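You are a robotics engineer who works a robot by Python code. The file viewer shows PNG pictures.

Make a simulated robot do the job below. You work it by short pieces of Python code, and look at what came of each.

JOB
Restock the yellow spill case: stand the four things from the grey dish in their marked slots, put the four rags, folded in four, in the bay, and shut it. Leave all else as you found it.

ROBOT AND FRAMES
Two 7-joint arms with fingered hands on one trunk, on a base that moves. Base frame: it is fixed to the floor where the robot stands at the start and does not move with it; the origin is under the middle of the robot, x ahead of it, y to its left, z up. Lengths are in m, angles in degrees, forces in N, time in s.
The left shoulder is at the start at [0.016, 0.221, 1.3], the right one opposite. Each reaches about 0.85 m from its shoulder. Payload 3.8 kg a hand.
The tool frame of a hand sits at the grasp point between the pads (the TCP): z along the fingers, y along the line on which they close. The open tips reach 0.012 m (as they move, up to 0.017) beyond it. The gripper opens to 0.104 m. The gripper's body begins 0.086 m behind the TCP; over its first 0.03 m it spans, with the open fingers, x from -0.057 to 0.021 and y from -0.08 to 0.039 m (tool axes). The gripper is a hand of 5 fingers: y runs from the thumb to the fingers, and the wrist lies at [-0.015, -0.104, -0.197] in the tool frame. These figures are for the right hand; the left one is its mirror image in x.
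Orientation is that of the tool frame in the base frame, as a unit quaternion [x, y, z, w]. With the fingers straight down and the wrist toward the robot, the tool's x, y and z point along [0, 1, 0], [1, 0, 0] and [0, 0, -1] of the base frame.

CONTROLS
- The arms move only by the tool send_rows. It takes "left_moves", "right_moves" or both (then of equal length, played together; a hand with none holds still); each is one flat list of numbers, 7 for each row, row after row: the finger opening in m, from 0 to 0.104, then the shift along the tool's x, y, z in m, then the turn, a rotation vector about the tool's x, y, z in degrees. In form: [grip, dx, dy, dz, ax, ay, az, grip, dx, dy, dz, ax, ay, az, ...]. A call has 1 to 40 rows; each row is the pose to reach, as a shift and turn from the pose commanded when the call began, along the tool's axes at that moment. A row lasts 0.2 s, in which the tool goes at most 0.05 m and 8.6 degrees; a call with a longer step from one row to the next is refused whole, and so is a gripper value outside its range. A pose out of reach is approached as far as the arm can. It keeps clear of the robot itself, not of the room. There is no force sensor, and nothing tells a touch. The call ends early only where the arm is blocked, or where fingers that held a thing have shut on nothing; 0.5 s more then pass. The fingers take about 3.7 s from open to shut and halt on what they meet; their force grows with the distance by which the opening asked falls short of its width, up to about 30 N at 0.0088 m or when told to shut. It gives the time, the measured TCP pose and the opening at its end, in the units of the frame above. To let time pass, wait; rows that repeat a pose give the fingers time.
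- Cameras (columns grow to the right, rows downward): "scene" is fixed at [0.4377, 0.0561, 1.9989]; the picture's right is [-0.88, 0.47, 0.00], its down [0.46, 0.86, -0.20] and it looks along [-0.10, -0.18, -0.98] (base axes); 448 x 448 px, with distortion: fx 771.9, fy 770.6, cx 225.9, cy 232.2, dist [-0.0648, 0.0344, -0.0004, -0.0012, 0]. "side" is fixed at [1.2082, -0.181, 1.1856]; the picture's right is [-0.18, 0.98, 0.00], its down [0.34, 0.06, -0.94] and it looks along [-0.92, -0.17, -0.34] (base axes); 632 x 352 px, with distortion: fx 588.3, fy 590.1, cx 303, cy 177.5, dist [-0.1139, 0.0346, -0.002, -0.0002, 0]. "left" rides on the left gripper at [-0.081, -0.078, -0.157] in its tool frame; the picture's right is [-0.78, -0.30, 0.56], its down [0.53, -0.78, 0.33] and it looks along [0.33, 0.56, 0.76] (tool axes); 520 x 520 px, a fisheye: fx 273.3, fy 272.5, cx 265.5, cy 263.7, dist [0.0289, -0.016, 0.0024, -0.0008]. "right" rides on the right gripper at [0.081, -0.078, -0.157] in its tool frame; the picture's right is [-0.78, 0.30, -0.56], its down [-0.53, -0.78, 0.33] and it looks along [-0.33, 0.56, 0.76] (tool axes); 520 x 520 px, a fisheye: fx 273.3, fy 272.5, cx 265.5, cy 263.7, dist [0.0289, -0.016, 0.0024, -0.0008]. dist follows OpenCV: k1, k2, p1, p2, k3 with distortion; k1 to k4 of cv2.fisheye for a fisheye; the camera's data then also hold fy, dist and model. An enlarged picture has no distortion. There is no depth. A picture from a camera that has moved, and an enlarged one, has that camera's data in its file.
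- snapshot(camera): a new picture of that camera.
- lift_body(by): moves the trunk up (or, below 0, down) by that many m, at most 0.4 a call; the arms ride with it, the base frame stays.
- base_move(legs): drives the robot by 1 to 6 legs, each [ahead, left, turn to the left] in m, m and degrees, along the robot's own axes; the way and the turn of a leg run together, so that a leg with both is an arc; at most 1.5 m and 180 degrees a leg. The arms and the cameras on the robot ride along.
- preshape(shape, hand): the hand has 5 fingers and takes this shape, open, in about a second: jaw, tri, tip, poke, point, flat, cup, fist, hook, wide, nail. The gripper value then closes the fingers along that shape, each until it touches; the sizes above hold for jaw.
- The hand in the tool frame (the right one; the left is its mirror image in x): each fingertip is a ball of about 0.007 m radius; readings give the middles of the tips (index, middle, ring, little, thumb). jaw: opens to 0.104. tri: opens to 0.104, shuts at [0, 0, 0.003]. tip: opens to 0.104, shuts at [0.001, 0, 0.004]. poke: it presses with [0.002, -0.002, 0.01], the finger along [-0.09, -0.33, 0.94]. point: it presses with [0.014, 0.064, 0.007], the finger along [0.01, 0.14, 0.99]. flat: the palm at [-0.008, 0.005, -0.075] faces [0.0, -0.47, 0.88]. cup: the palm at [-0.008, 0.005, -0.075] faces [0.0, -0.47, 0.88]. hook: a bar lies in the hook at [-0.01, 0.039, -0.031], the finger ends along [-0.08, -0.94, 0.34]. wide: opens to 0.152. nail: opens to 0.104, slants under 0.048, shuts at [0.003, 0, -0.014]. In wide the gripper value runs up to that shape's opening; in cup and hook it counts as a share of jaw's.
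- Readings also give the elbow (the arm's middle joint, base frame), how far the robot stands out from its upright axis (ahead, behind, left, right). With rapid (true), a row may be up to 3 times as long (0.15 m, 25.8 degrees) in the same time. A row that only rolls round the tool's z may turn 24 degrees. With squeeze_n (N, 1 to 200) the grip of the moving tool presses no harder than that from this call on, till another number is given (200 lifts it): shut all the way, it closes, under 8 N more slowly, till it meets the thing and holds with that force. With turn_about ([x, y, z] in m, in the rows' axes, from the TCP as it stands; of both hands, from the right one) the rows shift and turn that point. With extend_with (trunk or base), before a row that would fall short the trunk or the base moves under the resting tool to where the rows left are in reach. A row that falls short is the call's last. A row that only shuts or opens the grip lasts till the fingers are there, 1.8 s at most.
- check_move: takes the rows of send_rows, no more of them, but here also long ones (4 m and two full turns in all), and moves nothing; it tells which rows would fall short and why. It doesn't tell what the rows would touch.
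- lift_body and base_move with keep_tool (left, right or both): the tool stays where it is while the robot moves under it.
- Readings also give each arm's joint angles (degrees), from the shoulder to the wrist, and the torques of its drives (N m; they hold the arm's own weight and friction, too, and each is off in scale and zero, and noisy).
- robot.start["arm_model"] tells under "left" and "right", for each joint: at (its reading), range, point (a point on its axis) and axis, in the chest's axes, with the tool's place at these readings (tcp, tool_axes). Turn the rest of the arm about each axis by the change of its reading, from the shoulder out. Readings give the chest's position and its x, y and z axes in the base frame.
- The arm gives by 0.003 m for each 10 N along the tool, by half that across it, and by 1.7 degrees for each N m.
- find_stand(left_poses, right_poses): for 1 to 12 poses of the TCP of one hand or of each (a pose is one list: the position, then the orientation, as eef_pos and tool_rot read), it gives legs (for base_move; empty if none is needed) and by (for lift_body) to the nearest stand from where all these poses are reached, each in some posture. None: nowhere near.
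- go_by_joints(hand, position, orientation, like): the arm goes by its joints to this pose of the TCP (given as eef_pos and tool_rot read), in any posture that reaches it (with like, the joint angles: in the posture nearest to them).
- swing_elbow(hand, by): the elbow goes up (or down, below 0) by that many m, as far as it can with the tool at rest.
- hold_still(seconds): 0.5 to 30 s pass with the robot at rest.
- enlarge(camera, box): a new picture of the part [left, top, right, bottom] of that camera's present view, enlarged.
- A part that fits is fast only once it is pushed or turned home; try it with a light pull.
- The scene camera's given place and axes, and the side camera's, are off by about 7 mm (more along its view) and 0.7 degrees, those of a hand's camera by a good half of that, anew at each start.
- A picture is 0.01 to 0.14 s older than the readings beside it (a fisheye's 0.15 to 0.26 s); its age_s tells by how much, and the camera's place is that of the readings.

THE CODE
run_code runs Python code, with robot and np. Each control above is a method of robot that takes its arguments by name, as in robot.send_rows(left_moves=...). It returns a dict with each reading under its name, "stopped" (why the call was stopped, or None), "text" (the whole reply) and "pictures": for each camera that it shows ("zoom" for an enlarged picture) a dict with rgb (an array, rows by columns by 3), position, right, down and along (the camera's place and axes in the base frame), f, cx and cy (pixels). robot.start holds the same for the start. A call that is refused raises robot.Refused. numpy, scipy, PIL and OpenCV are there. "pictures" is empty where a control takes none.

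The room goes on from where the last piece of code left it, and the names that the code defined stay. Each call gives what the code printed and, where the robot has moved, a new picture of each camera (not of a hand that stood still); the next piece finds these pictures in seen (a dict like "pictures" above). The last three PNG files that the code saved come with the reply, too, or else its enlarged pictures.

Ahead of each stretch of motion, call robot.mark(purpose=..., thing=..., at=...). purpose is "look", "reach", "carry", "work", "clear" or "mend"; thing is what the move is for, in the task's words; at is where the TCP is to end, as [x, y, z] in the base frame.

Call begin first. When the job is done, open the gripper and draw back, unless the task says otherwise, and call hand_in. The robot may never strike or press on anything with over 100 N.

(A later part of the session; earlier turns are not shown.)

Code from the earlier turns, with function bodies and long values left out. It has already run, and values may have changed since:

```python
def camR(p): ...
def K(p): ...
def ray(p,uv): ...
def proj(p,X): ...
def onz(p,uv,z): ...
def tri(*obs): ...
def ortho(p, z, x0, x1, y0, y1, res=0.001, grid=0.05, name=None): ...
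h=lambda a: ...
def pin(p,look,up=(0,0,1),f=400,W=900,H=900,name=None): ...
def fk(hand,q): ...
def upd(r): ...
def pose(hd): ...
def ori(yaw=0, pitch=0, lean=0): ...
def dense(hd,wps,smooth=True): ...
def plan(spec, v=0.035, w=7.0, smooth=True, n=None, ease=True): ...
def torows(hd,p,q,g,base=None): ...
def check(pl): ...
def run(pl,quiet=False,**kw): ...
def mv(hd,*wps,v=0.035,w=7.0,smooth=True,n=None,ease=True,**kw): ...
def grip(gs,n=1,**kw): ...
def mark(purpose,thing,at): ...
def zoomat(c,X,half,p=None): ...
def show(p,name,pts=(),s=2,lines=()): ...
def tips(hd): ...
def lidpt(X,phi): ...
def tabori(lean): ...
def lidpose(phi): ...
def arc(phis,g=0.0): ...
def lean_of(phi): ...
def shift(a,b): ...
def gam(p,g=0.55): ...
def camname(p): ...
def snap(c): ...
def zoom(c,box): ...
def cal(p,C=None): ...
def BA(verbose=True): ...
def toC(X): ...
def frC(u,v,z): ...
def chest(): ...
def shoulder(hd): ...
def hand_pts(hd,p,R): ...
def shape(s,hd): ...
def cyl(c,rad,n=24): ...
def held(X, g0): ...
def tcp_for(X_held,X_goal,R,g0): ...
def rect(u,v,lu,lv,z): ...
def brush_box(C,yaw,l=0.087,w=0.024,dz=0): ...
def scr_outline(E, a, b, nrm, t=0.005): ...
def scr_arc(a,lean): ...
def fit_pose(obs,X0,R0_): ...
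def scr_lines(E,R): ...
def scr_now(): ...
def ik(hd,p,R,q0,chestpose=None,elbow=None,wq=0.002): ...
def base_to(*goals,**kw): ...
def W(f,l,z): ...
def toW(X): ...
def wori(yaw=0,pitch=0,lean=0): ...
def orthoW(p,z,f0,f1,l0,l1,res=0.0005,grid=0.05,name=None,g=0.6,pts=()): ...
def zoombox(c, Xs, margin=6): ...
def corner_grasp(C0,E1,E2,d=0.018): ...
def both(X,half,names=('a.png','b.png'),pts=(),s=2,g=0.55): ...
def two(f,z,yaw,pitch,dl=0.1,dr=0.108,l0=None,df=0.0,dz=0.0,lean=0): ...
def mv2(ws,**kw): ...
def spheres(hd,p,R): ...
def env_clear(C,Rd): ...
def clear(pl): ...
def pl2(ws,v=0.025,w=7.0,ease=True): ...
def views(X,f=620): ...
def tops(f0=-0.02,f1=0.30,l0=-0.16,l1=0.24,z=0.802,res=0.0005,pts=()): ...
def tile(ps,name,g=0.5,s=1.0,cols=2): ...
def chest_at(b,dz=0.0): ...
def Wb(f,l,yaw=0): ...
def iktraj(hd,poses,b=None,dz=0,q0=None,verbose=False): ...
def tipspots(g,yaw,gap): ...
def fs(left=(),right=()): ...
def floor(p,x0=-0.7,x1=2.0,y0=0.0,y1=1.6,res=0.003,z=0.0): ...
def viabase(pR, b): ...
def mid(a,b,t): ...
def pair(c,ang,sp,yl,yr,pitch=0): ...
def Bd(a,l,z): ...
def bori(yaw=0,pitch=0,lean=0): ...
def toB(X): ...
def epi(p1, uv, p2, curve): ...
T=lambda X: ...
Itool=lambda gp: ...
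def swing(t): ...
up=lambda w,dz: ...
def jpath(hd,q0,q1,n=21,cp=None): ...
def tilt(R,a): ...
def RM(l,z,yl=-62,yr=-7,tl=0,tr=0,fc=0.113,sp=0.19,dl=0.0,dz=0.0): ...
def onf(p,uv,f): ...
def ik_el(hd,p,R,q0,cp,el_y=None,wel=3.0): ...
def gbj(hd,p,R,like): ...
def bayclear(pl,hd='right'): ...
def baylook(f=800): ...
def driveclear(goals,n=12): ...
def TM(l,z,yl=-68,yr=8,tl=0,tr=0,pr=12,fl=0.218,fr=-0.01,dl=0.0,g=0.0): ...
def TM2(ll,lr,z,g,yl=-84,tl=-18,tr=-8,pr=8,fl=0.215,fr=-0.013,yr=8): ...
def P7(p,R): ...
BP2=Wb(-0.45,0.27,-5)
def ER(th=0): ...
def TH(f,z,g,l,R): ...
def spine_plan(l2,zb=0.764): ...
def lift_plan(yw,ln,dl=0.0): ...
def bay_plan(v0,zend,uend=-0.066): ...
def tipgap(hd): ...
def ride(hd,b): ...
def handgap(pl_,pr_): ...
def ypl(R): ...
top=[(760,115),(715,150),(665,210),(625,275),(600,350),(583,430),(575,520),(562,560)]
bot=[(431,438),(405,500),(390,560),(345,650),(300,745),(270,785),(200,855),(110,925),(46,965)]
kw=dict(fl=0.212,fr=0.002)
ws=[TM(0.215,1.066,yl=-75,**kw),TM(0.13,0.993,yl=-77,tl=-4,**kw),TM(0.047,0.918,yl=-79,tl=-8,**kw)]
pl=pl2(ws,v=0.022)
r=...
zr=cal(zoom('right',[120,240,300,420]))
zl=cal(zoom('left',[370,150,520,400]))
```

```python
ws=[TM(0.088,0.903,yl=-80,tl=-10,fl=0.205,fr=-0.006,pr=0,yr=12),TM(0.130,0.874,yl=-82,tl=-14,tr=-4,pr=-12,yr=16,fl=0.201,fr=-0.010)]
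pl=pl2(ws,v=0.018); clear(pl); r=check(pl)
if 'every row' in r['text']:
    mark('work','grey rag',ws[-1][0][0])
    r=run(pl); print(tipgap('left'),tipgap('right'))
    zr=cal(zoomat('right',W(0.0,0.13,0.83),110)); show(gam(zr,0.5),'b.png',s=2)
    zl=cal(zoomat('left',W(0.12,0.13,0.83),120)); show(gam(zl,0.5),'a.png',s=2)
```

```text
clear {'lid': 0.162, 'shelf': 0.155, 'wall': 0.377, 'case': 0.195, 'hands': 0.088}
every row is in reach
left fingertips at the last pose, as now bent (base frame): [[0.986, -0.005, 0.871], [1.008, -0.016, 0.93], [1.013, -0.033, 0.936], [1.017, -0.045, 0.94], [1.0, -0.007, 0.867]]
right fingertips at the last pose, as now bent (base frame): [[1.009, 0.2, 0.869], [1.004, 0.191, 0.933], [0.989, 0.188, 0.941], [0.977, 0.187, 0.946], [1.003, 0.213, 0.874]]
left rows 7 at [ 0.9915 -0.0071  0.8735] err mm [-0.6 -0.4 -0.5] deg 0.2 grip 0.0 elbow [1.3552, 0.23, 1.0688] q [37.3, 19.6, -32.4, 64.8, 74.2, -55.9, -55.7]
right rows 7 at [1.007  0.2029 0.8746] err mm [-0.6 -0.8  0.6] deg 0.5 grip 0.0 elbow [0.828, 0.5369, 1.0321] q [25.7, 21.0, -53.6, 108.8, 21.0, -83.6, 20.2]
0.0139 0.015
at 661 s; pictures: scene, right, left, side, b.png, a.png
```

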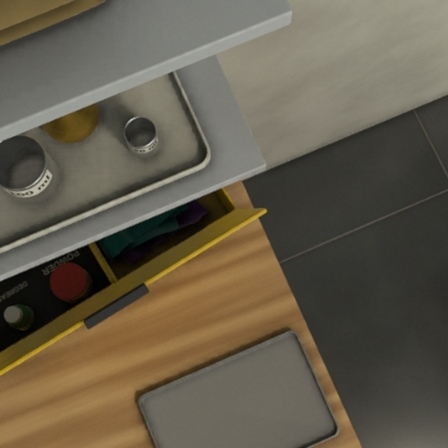

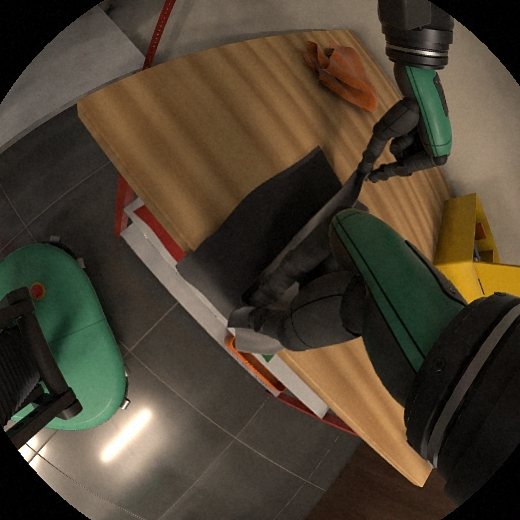

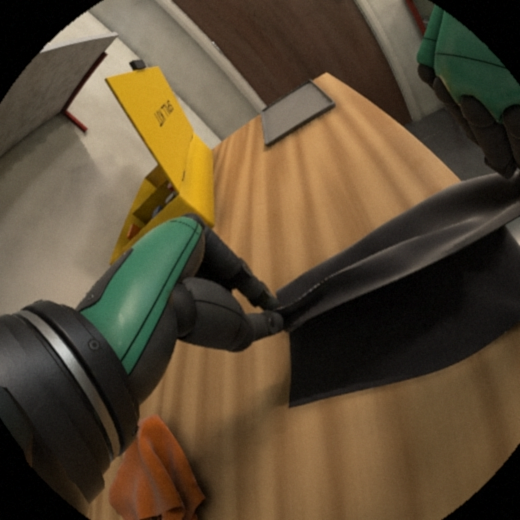

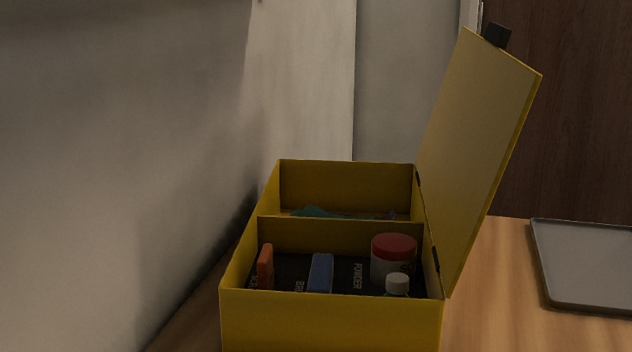

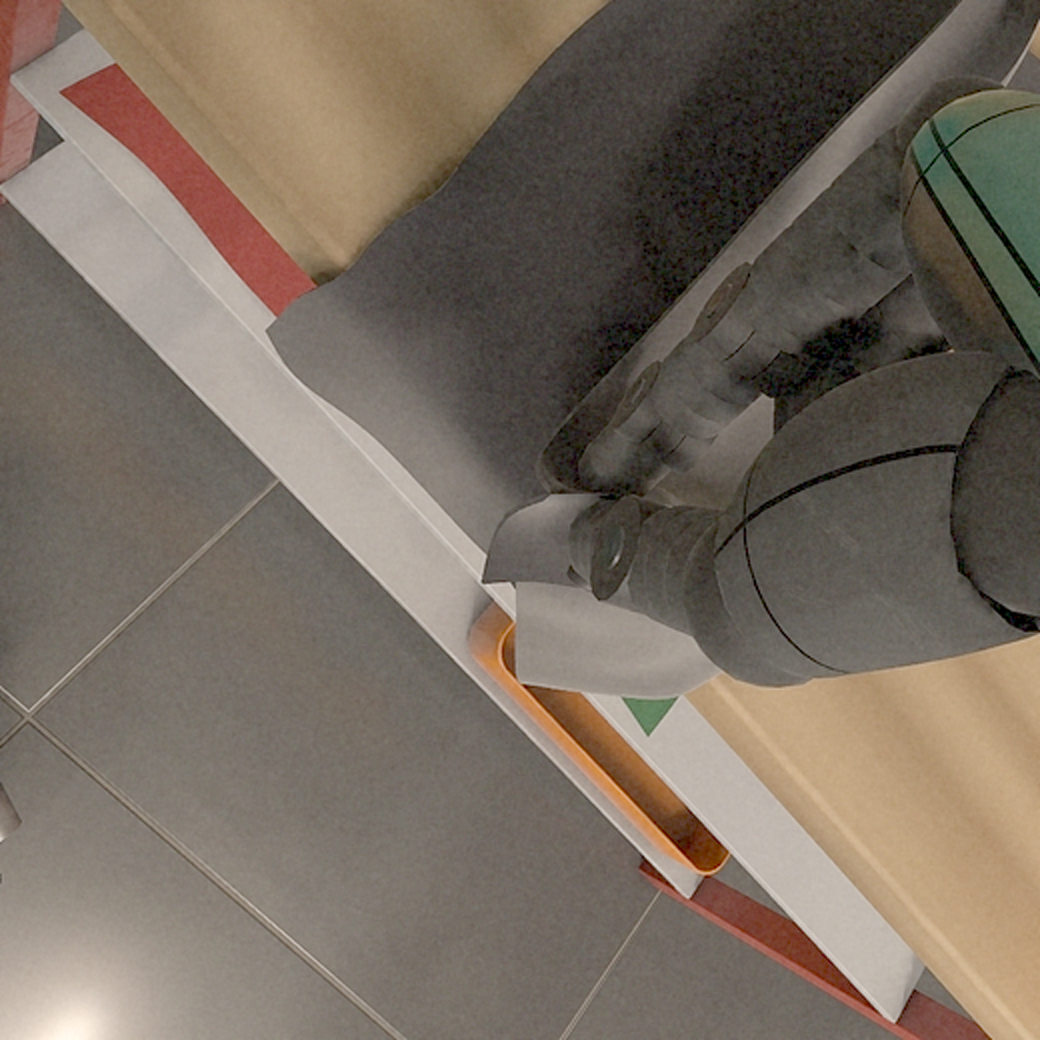

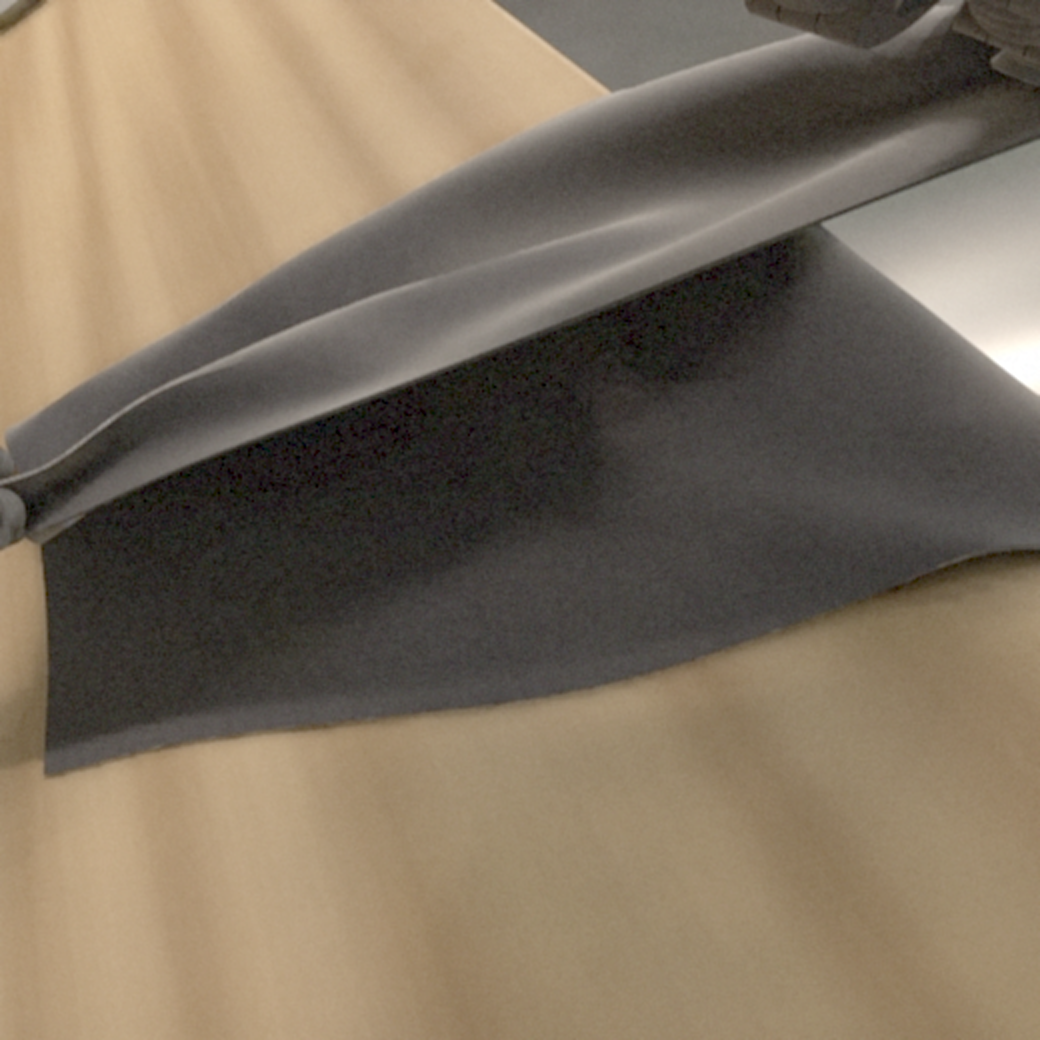

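```python
ws=[TM(0.152,0.848,yl=-84,tl=-17,tr=-6,pr=-14,yr=16,fl=0.204,fr=-0.008),TM(0.163,0.830,yl=-85,tl=-18,tr=-8,pr=-14,yr=14,fl=0.211,fr=-0.001)]
pl=pl2(ws,v=0.014); clear(pl); r=check(pl)
if 'every row' in r['text']:
    r=run(pl); print(tipgap('left'),tipgap('right'))
    zr=cal(zoomat('right',W(0.0,0.14,0.81),110)); show(gam(zr,0.5),'b.png',s=2)
    sl=cal(snap('left')); orthoW(sl,0.806,-0.06,0.30,-0.02,0.30,res=0.0005,grid=0.02,name='a.png')
```

```text
clear {'lid': 0.248, 'shelf': 0.206, 'wall': 0.378, 'case': 0.261, 'hands': 0.088}
every row is in reach
left fingertips at the last pose, as now bent (base frame): [[1.019, -0.016, 0.828], [1.044, -0.028, 0.885], [1.049, -0.045, 0.891], [1.052, -0.057, 0.895], [1.033, -0.019, 0.823]]
right fingertips at the last pose, as now bent (base frame): [[1.041, 0.19, 0.824], [1.041, 0.179, 0.888], [1.026, 0.176, 0.897], [1.015, 0.175, 0.903], [1.036, 0.202, 0.83]]
left rows 6 at [ 1.0249 -0.0181  0.8302] err mm [0.6 1.  0.2] deg 0.3 grip 0.0 elbow [1.355, 0.236, 1.063] q [35.6, 18.6, -27.3, 53.9, 83.9, -56.9, -75.1]
right rows 6 at [1.04   0.1934 0.8293] err mm [ 0.2  1.1 -0.7] deg 0.4 grip 0.0 elbow [0.8651, 0.5138, 1.0241] q [26.4, 12.7, -60.2, 97.6, 11.6, -83.2, 24.6]
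0.0139 0.015
at 663 s; pictures: scene, right, left, side, b.png, a.png
```

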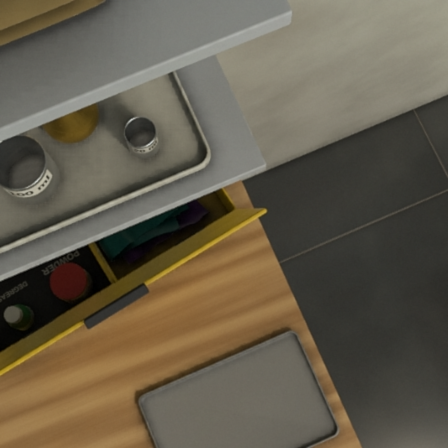

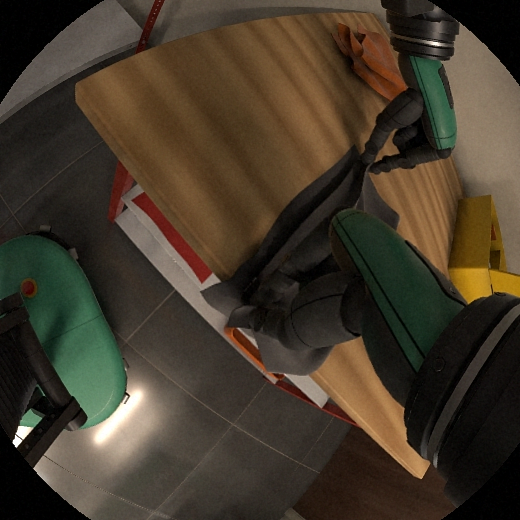

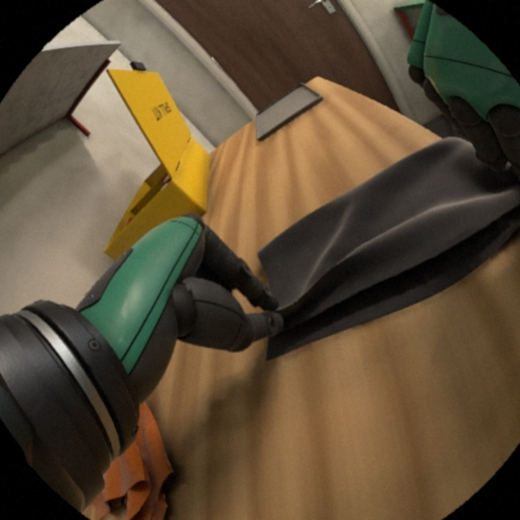

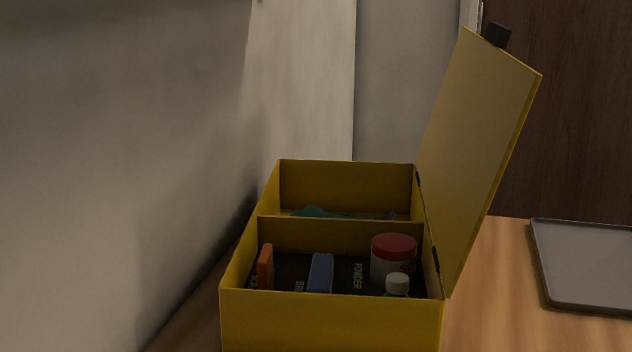

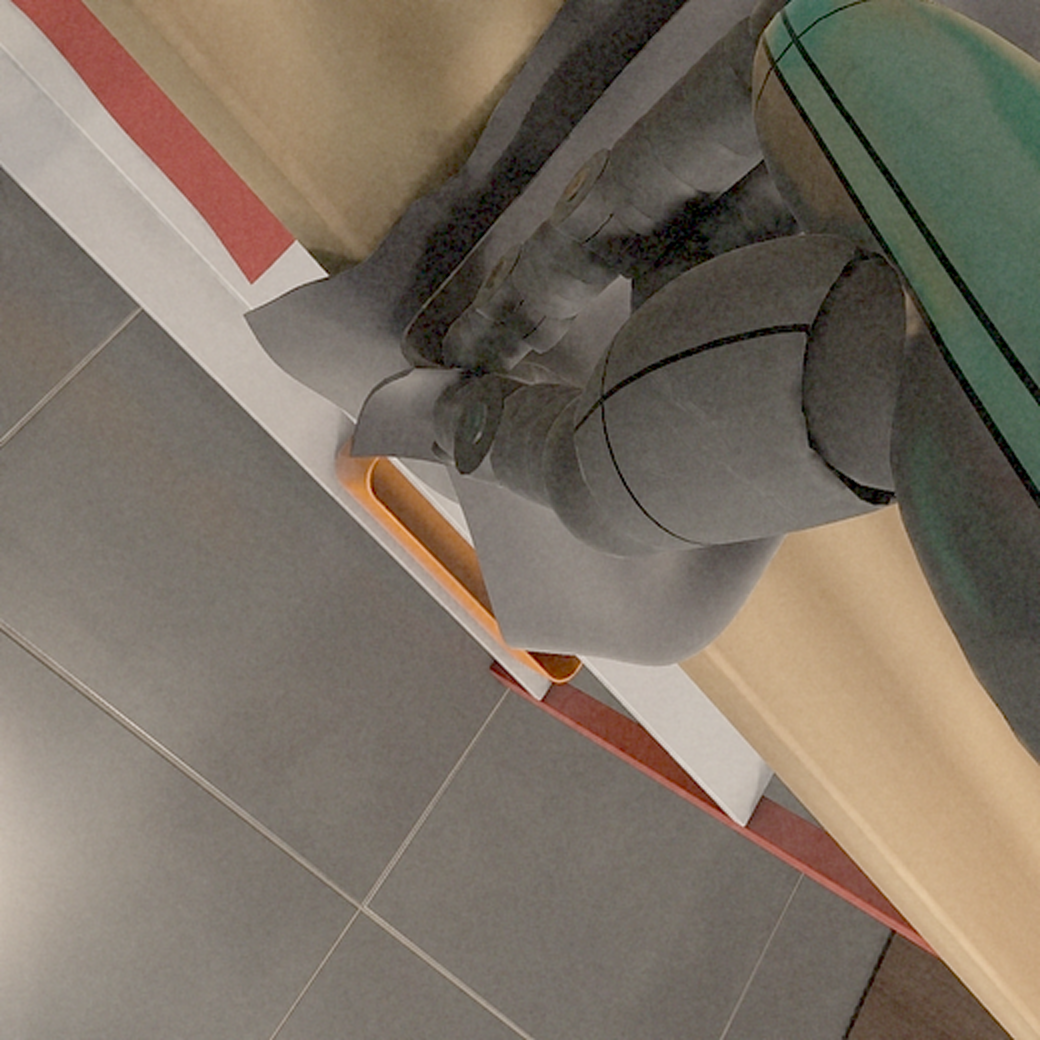

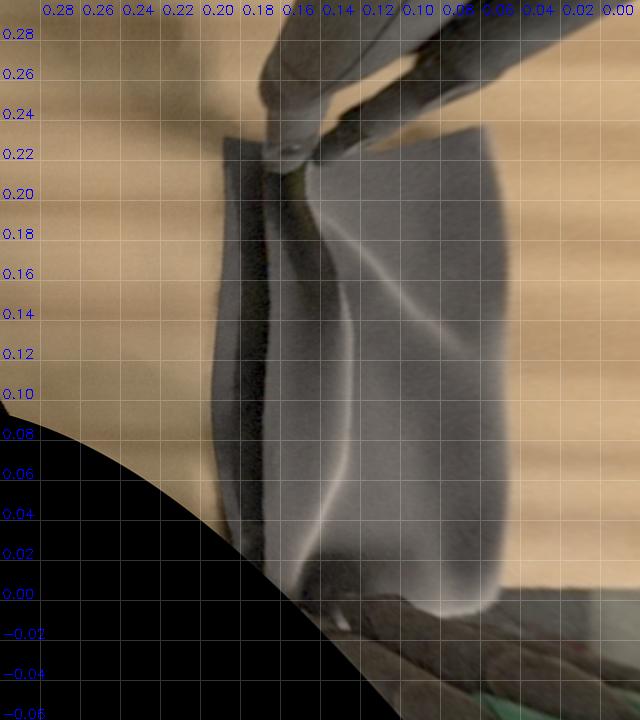

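```python
k=dict(pr=-14,yr=14,yl=-85,fl=0.212,fr=0.0)
ws=[TM2(0.169,0.172,0.825,0,**k),TM2(0.175,0.174,0.825,0.014,**k),TM2(0.179,0.176,0.838,0.028,**k),TM2(0.19,0.18,0.875,0.033,tl=-12,tr=-5,pr=-4,yr=14,fl=0.212,fr=-0.004),
    ((W(0.19,0.27,0.96),wori(-78,2),0.033),(W(-0.02,0.17,0.925),wori(16,16),0.04))]
pl=pl2(ws,v=[0.01,0.012,0.012,0.02,0.03]); clear(pl); r=check(pl)
if 'every row' in r['text']:
    mark('clear','grey rag',ws[-1][1][0])
    r=run(pl)
    sl,sr=tops(-0.08,0.28,-0.02,0.28,z=0.806)
    zr=cal(zoomat('right',W(0.0,0.12,0.80),75)); show(gam(zr,0.5),'c.png',s=2)
```

```text
clear {'lid': 0.281, 'shelf': 0.138, 'wall': 0.377, 'case': 0.287, 'hands': 0.091}
every row is in reach
left fingertips at the last pose, as now bent (base frame): [[1.127, -0.006, 0.956], [1.137, -0.015, 1.019], [1.141, -0.031, 1.026], [1.145, -0.043, 1.031], [1.142, -0.007, 0.956]]
right fingertips at the last pose, as now bent (base frame): [[1.051, 0.205, 0.923], [1.035, 0.226, 0.982], [1.019, 0.227, 0.988], [1.006, 0.227, 0.991], [1.044, 0.218, 0.92]]
left rows 12 at [ 1.1323 -0.0072  0.9601] err mm [-0.2 -1.2  0.1] deg 0.6 grip 0.0314 elbow [1.471, 0.2261, 1.1049] q [33.0, 43.2, -28.6, 92.6, 73.8, -69.7, -36.3]
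right rows 12 at [1.0476 0.2104 0.9252] err mm [-0.6 -0.4  0.2] deg 0.2 grip 0.0389 elbow [0.8038, 0.6169, 1.032] q [13.2, 32.8, -55.6, 127.5, 1.9, -57.7, 32.9]
at 666 s; pictures: scene, right, left, side, a.png, b.png, c.png
```

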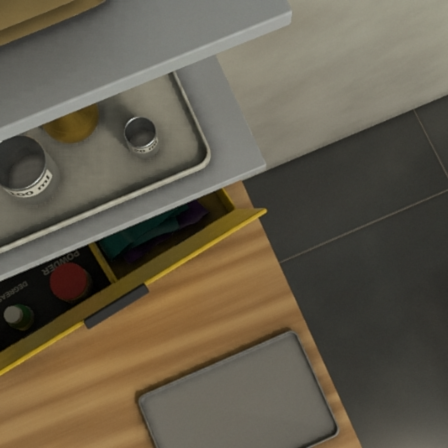

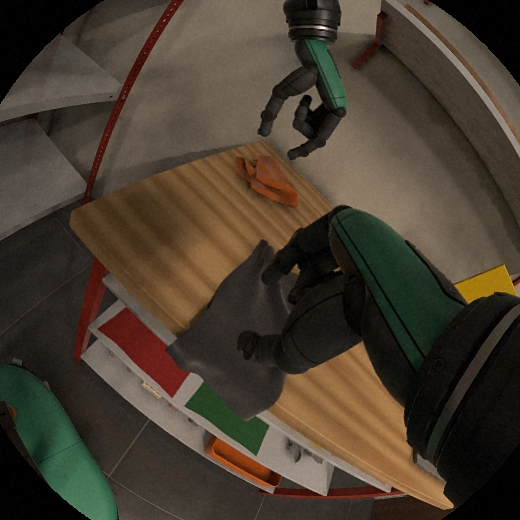

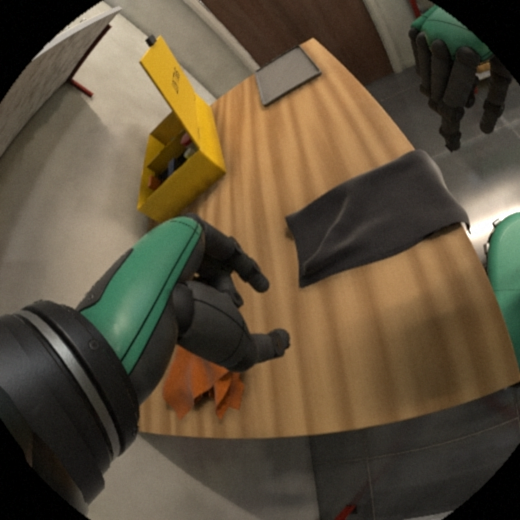

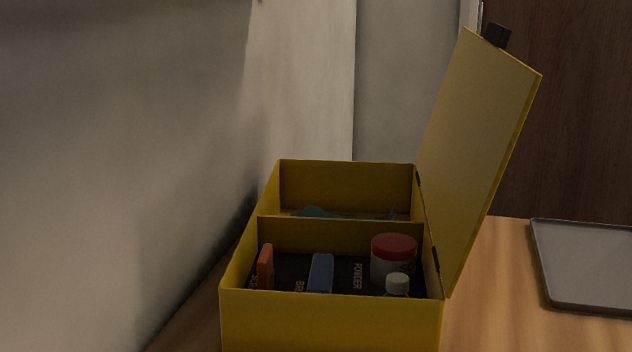

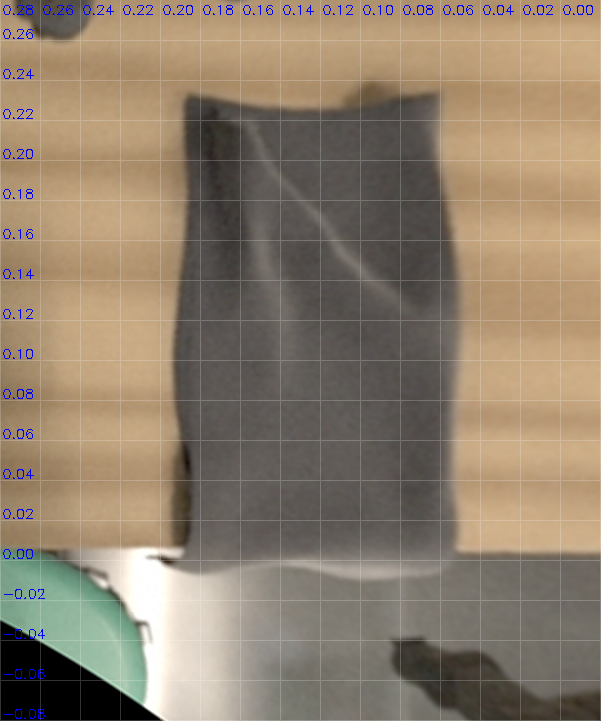

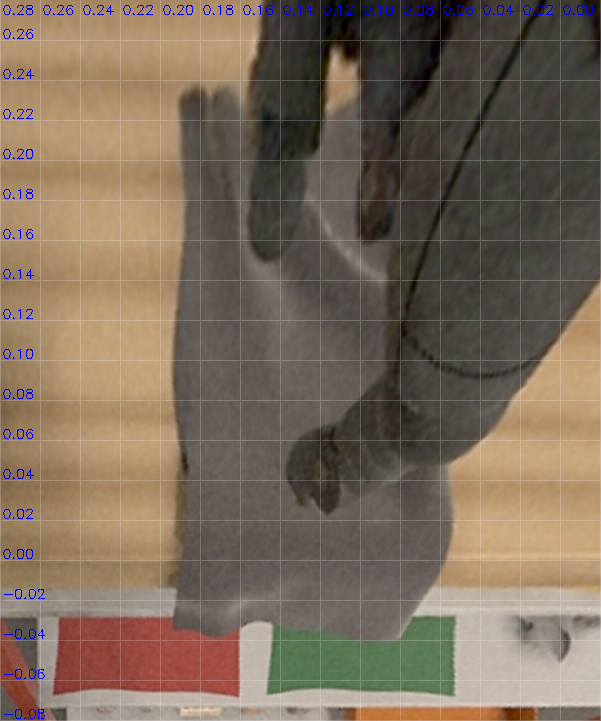

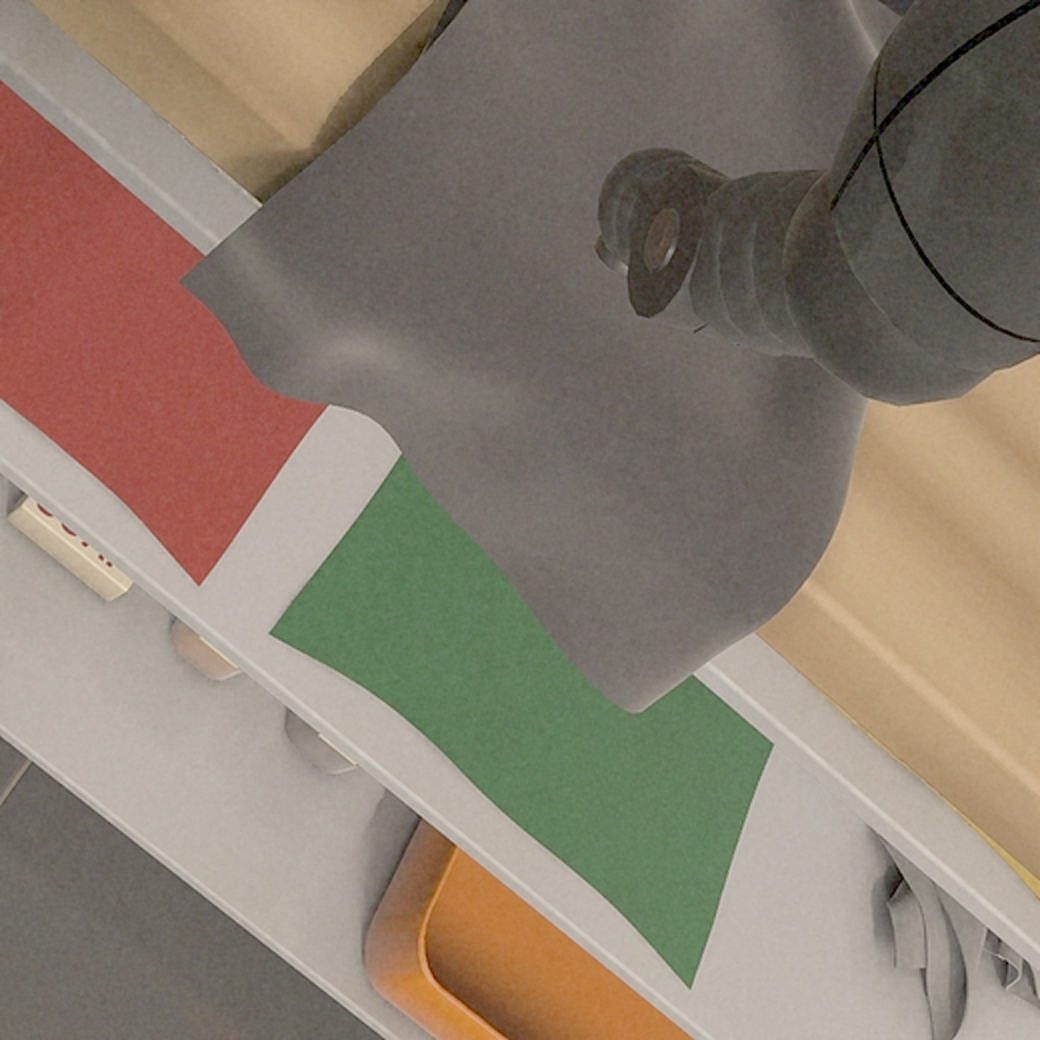

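```python
print(BP2, toW([BP2[0],BP2[1],0]))
```

```text
(1.179401349575979, 0.6322714291637955, -99.2) [-0.45  0.27  0.  ]
at 666 s; pictures: none, as the robot has not moved
```

```python
BP3=Wb(-0.45,0.255,-5); l0=0.135
driveclear([BP3])
mark('reach','grey rag',W(-0.052,l0,0.80))
r=base_to(BP3)
print(toW(pose('right')[0]),toW(pose('left')[0]),ypl(pose('right')[1]))
pl=plan({'right':[(W(-0.072,l0+0.025,0.862),ER(12),0.056),(W(-0.056,l0+0.003,0.803),ER(),0.062)]},v=[0.03,0.022],w=8)
clear(pl); r=check(pl)
if 'every row' in r['text']:
    r=run(pl)
    zr=cal(zoomat('right',W(-0.01,l0,0.79),100)); show(gam(zr,0.5),'a.png',s=2)
    zl=cal(zoomat('left',W(-0.01,l0,0.79),40)); show(gam(zl,0.5),'b.png',s=2)
```

```text
{'llid': 0.369, 'lshelf': 0.136, 'lwall': 0.397, 'lcase': 0.399, 'rlid': 0.381, 'rshelf': 0.412, 'rwall': 0.633, 'rcase': 0.426, 'leg': 0.909, 'corner': 0.903}
base [1.1656, 0.6268, -99.6] R [1.1441, 0.2794, 0.9247] L [1.2835, 0.0923, 0.9591]
[-0.0955  0.2606  0.9247] [0.0809 0.4134 0.9591] [31.4 15.8  0.2]
clear {'lid': 0.456, 'shelf': 0.47, 'wall': 0.699, 'case': 0.459, 'hands': 0.18}
every row is in reach
right fingertips at the last pose, as now bent (base frame): [[1.021, 0.242, 0.83], [0.997, 0.293, 0.808], [0.978, 0.296, 0.806], [0.965, 0.299, 0.805], [1.018, 0.252, 0.776]]
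right rows 11 at [1.0183 0.2511 0.8039] err mm [-0.6  2.1  0.9] deg 0.4 grip 0.0618 elbow [0.947, 0.6581, 0.989] q [-5.2, 1.2, -8.0, 51.5, -17.5, 74.8, 13.9]
at 670 s; pictures: scene, right, left, side, a.png, b.png
```

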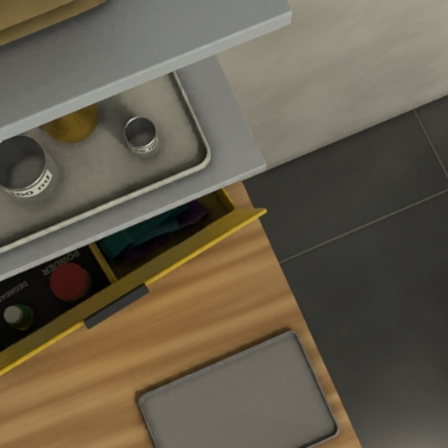

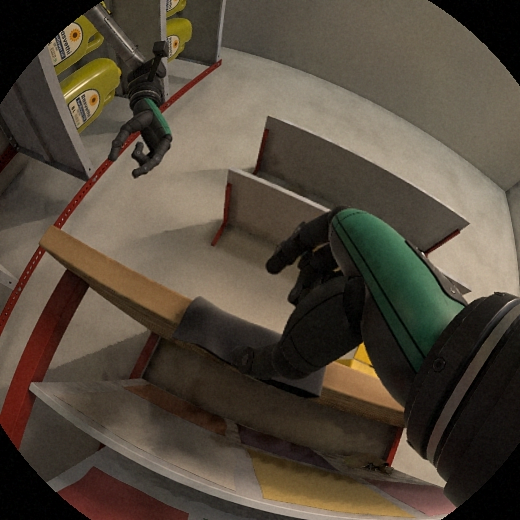

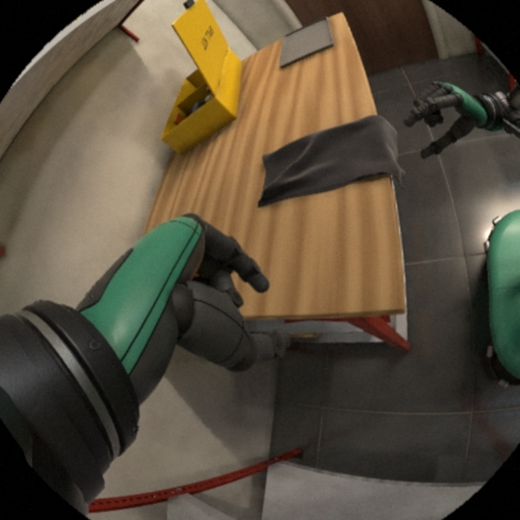

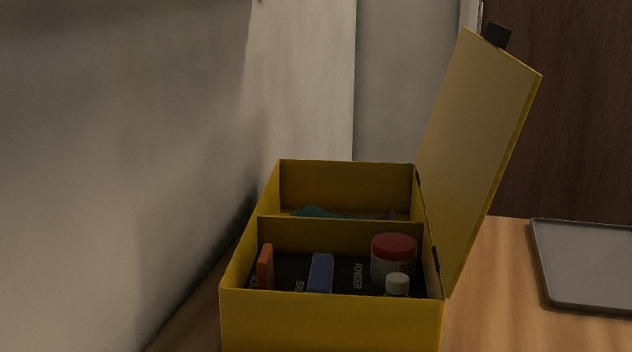

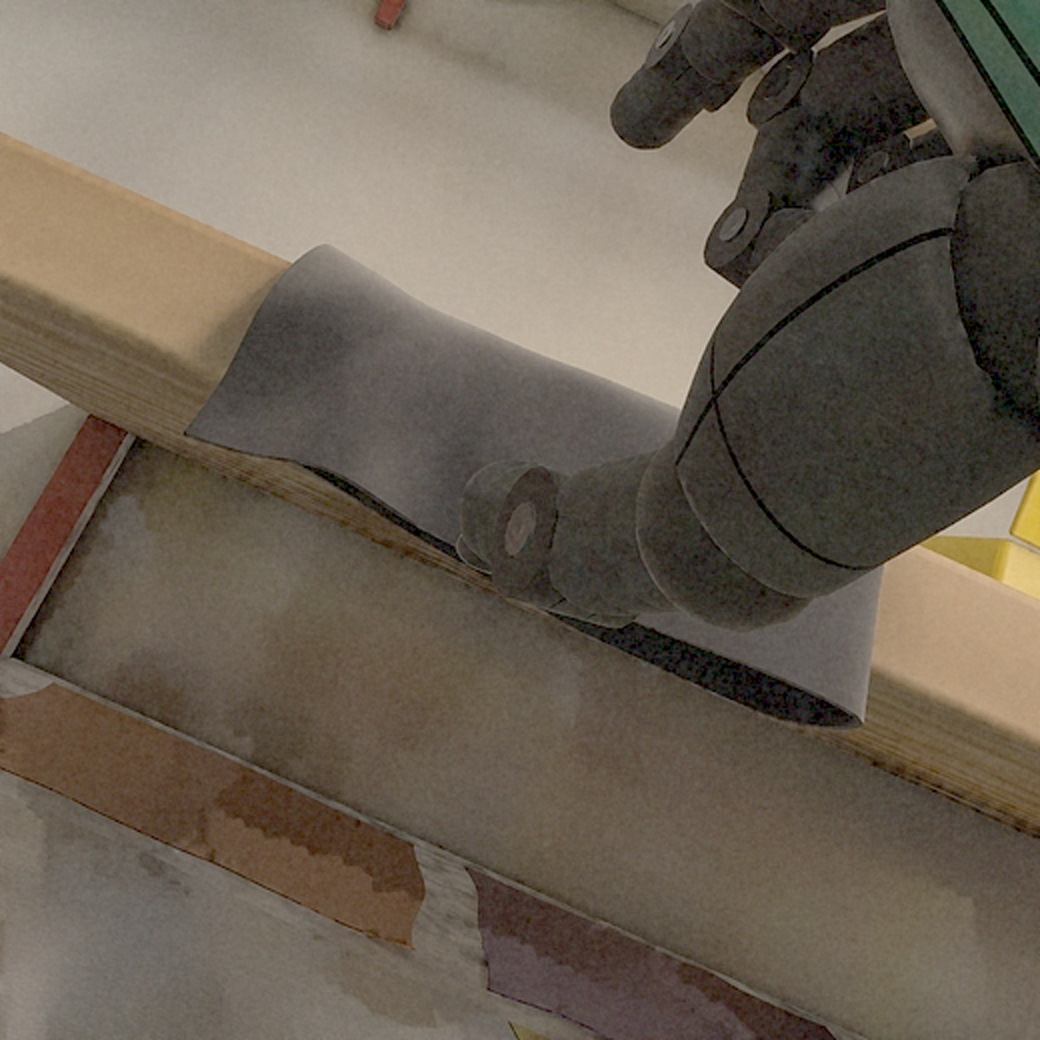

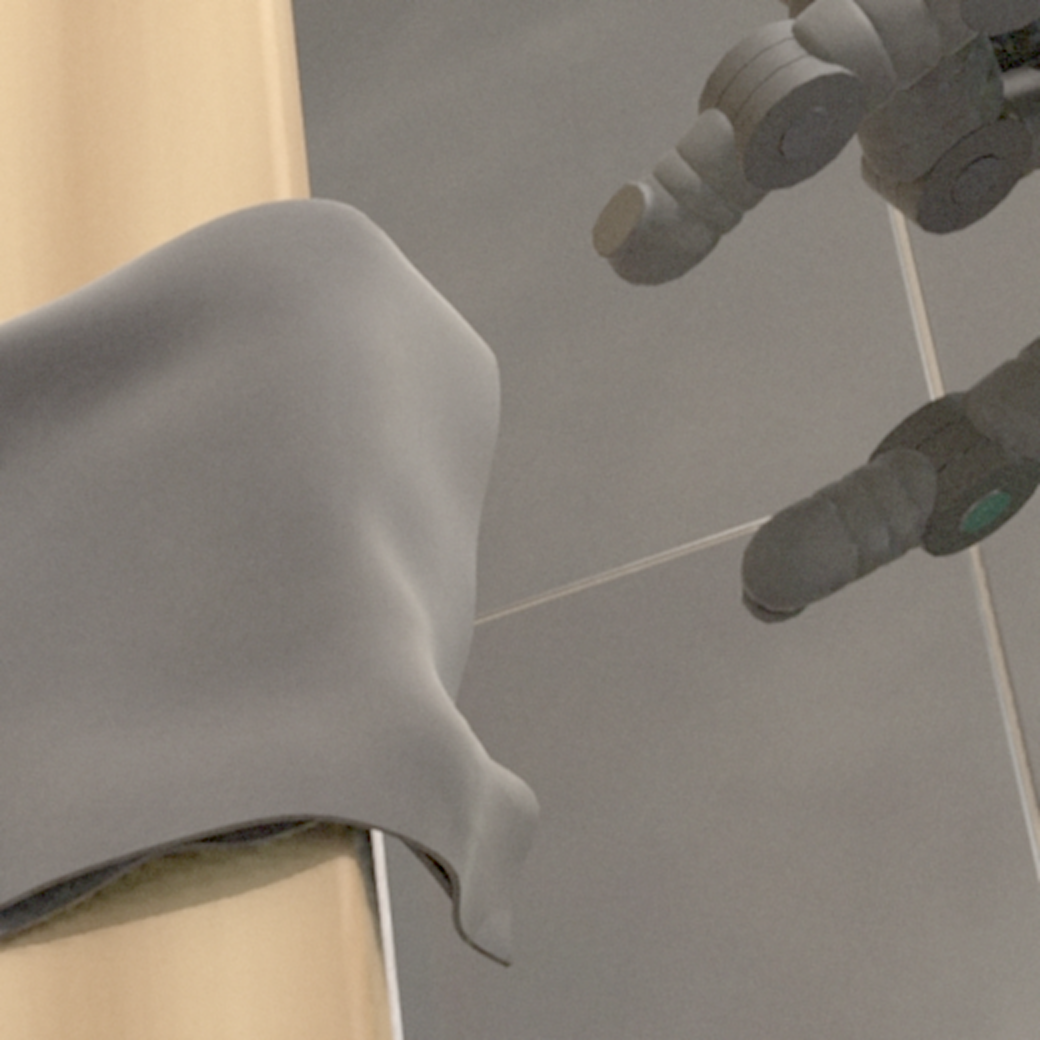

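```python
X,res=tri((zr,h((186,434))),(zl,h((508,964)))); print(toW(X),res)
X,res=tri((zr,h((864,720))),(zl,h((498,365)))); print(toW(X),res)
sil=[(508,964),(512,900),(538,805),(490,758),(458,705),(474,630),(480,520),(498,380)]
for a in [(290,460),(350,485),(410,520),(455,548),(640,625),(760,670)]:
    X,res=epi(zr,a,zl,sil); print('top',a,toW(X),res)
for a in [(350,493),(410,533),(455,556),(560,615),(700,682)]:
    print('low',a,[toW(onf(zr,h(a),f)) for f in (-0.002,-0.01,-0.018)])
print('edge',[toW(onf(zr,h(a),0.0)) for a in [(0,132),(290,262),(0,275),(200,385),(930,548),(880,668)]])
print(toW(tips('right'))[[0,4]])
```

```text
[-0.0114  0.1922  0.7604] [0.0016 0.0016]
[-0.0217  0.0611  0.7629] [0.0012 0.0012]
top (290, 460) [-0.0148  0.1737  0.7629] [0.0001 0.0001]
top (350, 485) [-0.0179  0.1617  0.7632] [0.0001 0.    ]
top (410, 520) [-0.0123  0.1491  0.7624] [0.0001 0.0001]
top (455, 548) [-0.0098  0.1392  0.7614] [0.0001 0.    ]
top (640, 625) [-0.0147  0.1026  0.7626] [0.0002 0.0001]
top (760, 670) [-0.0188  0.0801  0.764 ] [0.0002 0.0002]
low (350, 493) [array([-0.002 ,  0.1618,  0.7627]), array([-0.01  ,  0.1614,  0.7623]), array([-0.018 ,  0.161 ,  0.7619])]
low (410, 533) [array([-0.002 ,  0.148 ,  0.7608]), array([-0.01  ,  0.148 ,  0.7604]), array([-0.018 ,  0.148 ,  0.7601])]
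low (455, 556) [array([-0.002 ,  0.1382,  0.7605]), array([-0.01  ,  0.1386,  0.7601]), array([-0.018 ,  0.1389,  0.7598])]
low (560, 615) [array([-0.002 ,  0.1151,  0.7589]), array([-0.01  ,  0.1162,  0.7586]), array([-0.018 ,  0.1173,  0.7583])]
low (700, 682) [array([-0.002 ,  0.0852,  0.7587]), array([-0.01  ,  0.0873,  0.7584]), array([-0.018 ,  0.0894,  0.7581])]
edge [array([-0.    ,  0.2608,  0.7974]), array([0.    , 0.1947, 0.7985]), array([0.    , 0.2437, 0.7719]), array([0.    , 0.1981, 0.7691]), array([-0.    ,  0.0479,  0.8012]), array([-0.    ,  0.0513,  0.7752])]
[[-0.0475  0.141   0.8406]
 [-0.061   0.1356  0.7651]]
at 670 s; pictures: none, as the robot has not moved
```

```python
l0=0.143; R0=ER()
def edge_pl(l0,zb=0.748):
    R0=ER()
    wp=[TH(-0.04,zb,0.064,l0,R0),TH(-0.005,zb,0.064,l0,R0),TH(0.005,zb+0.002,0.064,l0,R0),TH(0.006,0.7635,0.056,l0,R0),TH(-0.008,0.767,0.052,l0,R0),TH(-0.017,0.78,0.042,l0,R0),TH(-0.019,0.794,0.032,l0,R0),TH(-0.016,0.803,0.026,l0,R0),TH(-0.011,0.809,0.024,l0,R0),TH(-0.005,0.811,0.022,l0,R0)]
    return plan({'right':wp},v=[0.018,0.014,0.008,0.007,0.007,0.007,0.007,0.007,0.006,0.006])
pl=edge_pl(l0); r=check(pl)
if 'every row' in r['text']:
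    mark('reach','grey rag',pl['right'][0][-1])
    r=run(pl); print(toW(tips('right'))[[0,4]])
    zr=cal(zoomat('right',W(-0.01,l0,0.81),85)); show(gam(zr,0.5),'a.png',s=2)
    zl=cal(zoomat('left',W(-0.01,l0,0.81),36)); show(gam(zl,0.5),'b.png',s=2)
```

```text
every row is in reach
right fingertips at the last pose, as now bent (base frame): [[1.024, 0.188, 0.866], [0.997, 0.24, 0.834], [0.98, 0.243, 0.832], [0.967, 0.246, 0.832], [1.019, 0.202, 0.791]]
right rows 16 at [1.0208 0.1982 0.8294] err mm [ 0.9 -0.3 -0.5] deg 0.5 grip 0.0218 elbow [0.9379, 0.634, 0.9891] q [-0.3, 2.6, -12.4, 54.0, -13.6, 67.1, 14.5]
[[ 0.0007  0.1464  0.8452]
 [-0.0063  0.1435  0.811 ]]
at 674 s; pictures: scene, right, side, a.png, b.png
```

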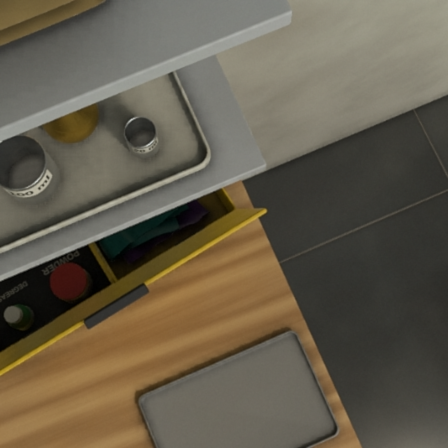

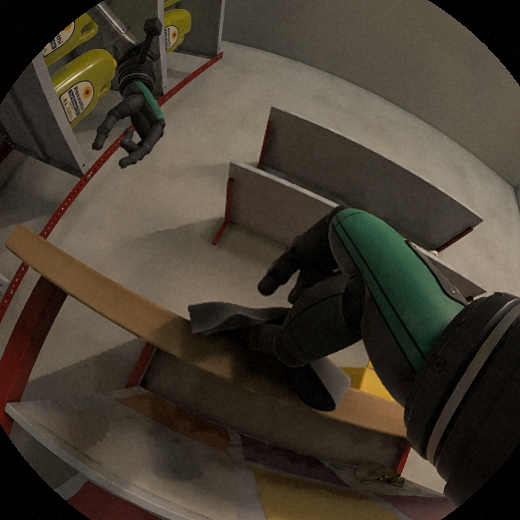

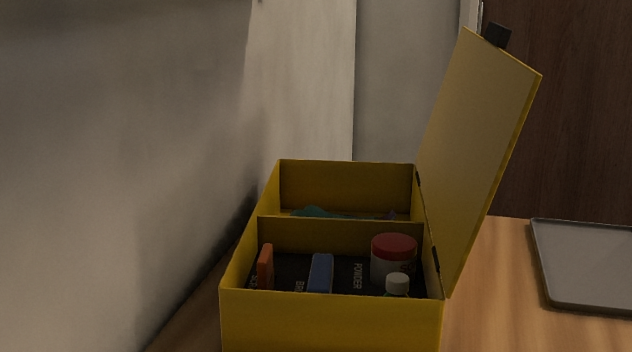

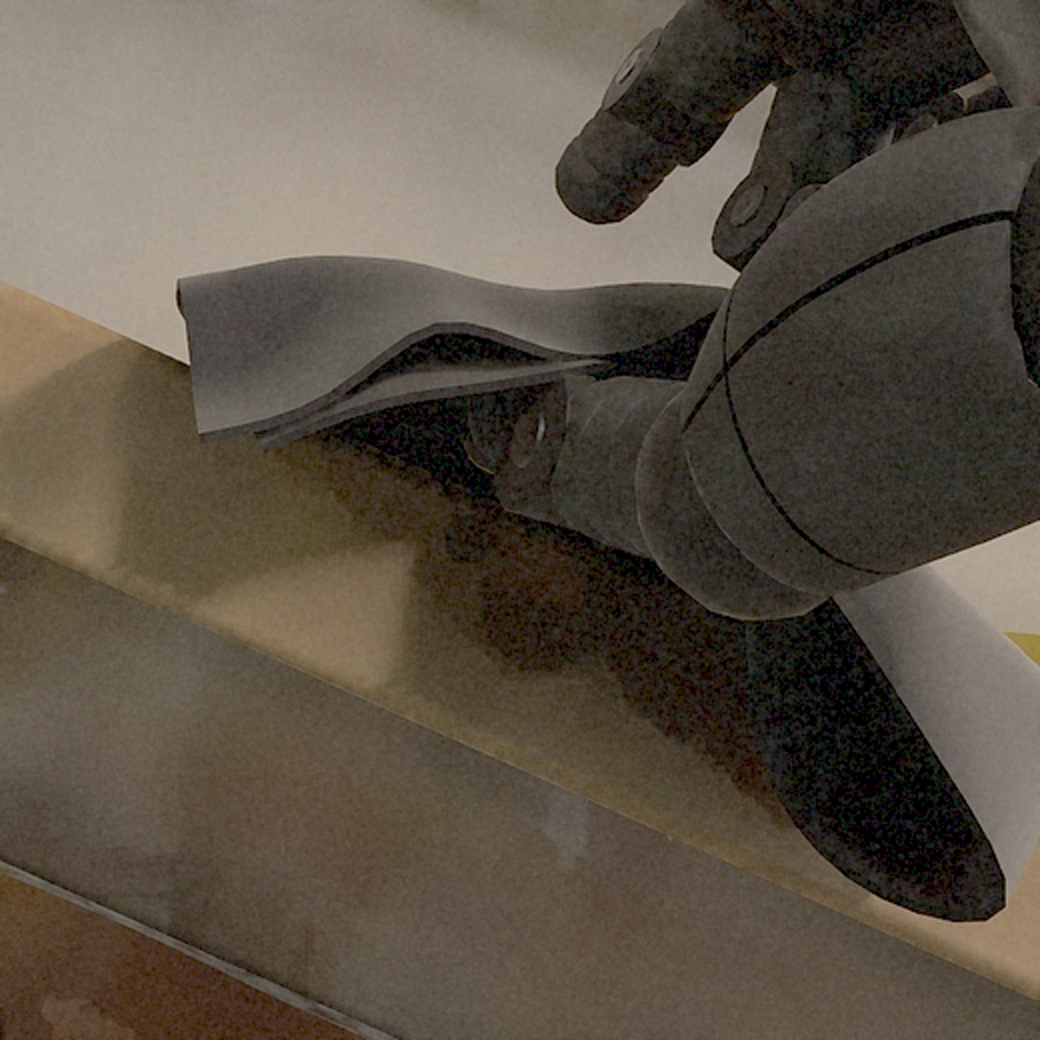

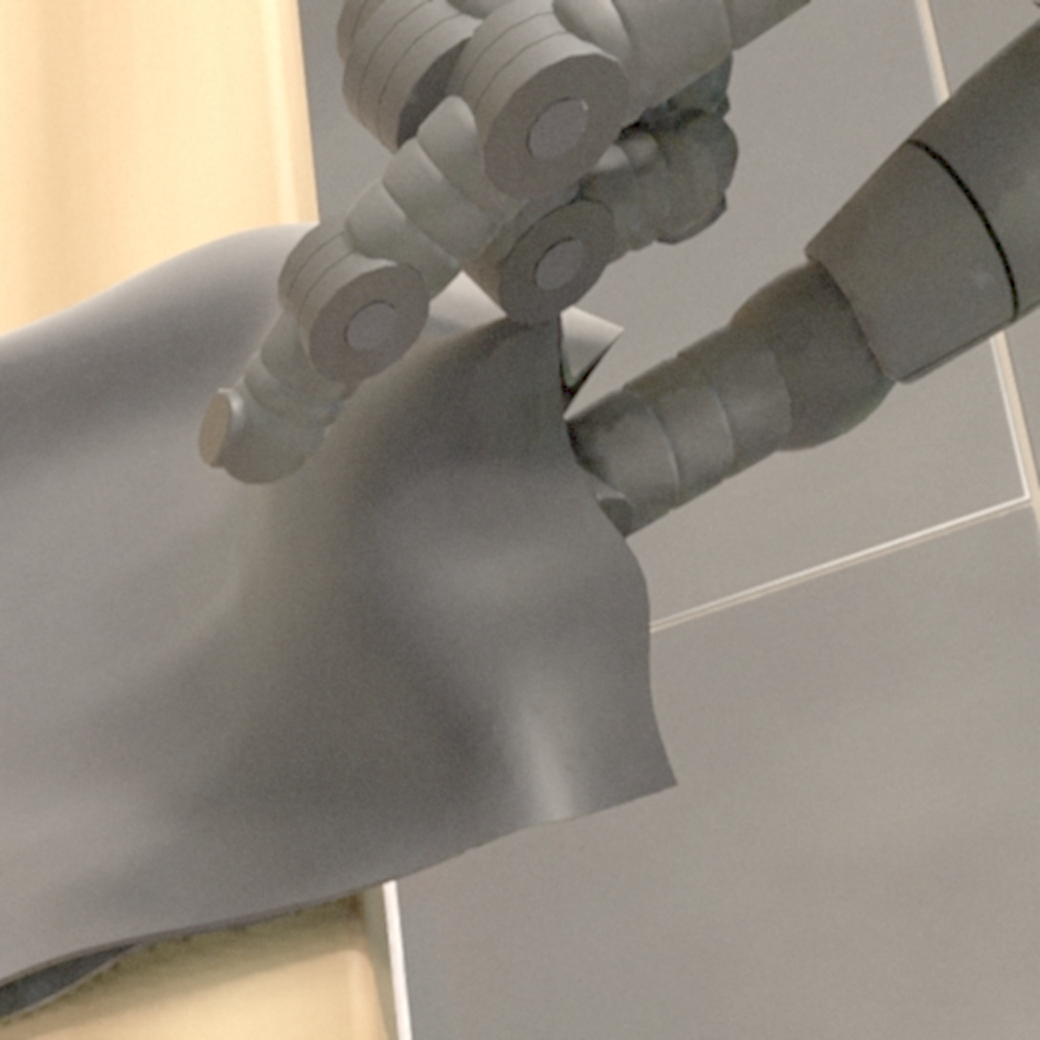

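```python
r=grip({'right':0.0},squeeze_n=8); print(tipgap('right'),toW(tips('right'))[[0,4]])
pl=plan({'right':[(W(-0.05,l0-0.002,0.862),ER(12),0.0),(W(-0.085,l0-0.005,0.925),ER(45),0.0)]},v=0.018,w=7)
r=check(pl)
if 'every row' in r['text'] and tipgap('right')>0.0115:
    mark('work','grey rag',pl['right'][0][-1])
    r=run(pl); print(tipgap('right'))
    sl=cal(snap('left')); orthoW(sl,0.806,-0.12,0.24,-0.02,0.28,res=0.0005,grid=0.02,name='a.png')
    zl=cal(zoomat('left',W(0.02,0.12,0.84),80)); show(gam(zl,0.5),'b.png',s=2)
```

```text
{'right': 0.0}
0.0156 [[-0.0014  0.1497  0.8344]
 [-0.0036  0.1467  0.8192]]
every row is in reach
right fingertips at the last pose, as now bent (base frame): [[1.027, 0.271, 0.926], [0.995, 0.308, 0.962], [0.977, 0.313, 0.962], [0.965, 0.313, 0.963], [1.023, 0.283, 0.917]]
right rows 9 at [1.0216 0.2783 0.9245] err mm [ 0.6  0.4 -0.5] deg 0.4 grip 0.0 elbow [0.845, 0.7828, 1.04] q [-29.2, 26.5, -16.3, 127.8, 2.7, -15.0, 26.4]
0.0131
at 680 s; pictures: scene, right, side, a.png, b.png
```

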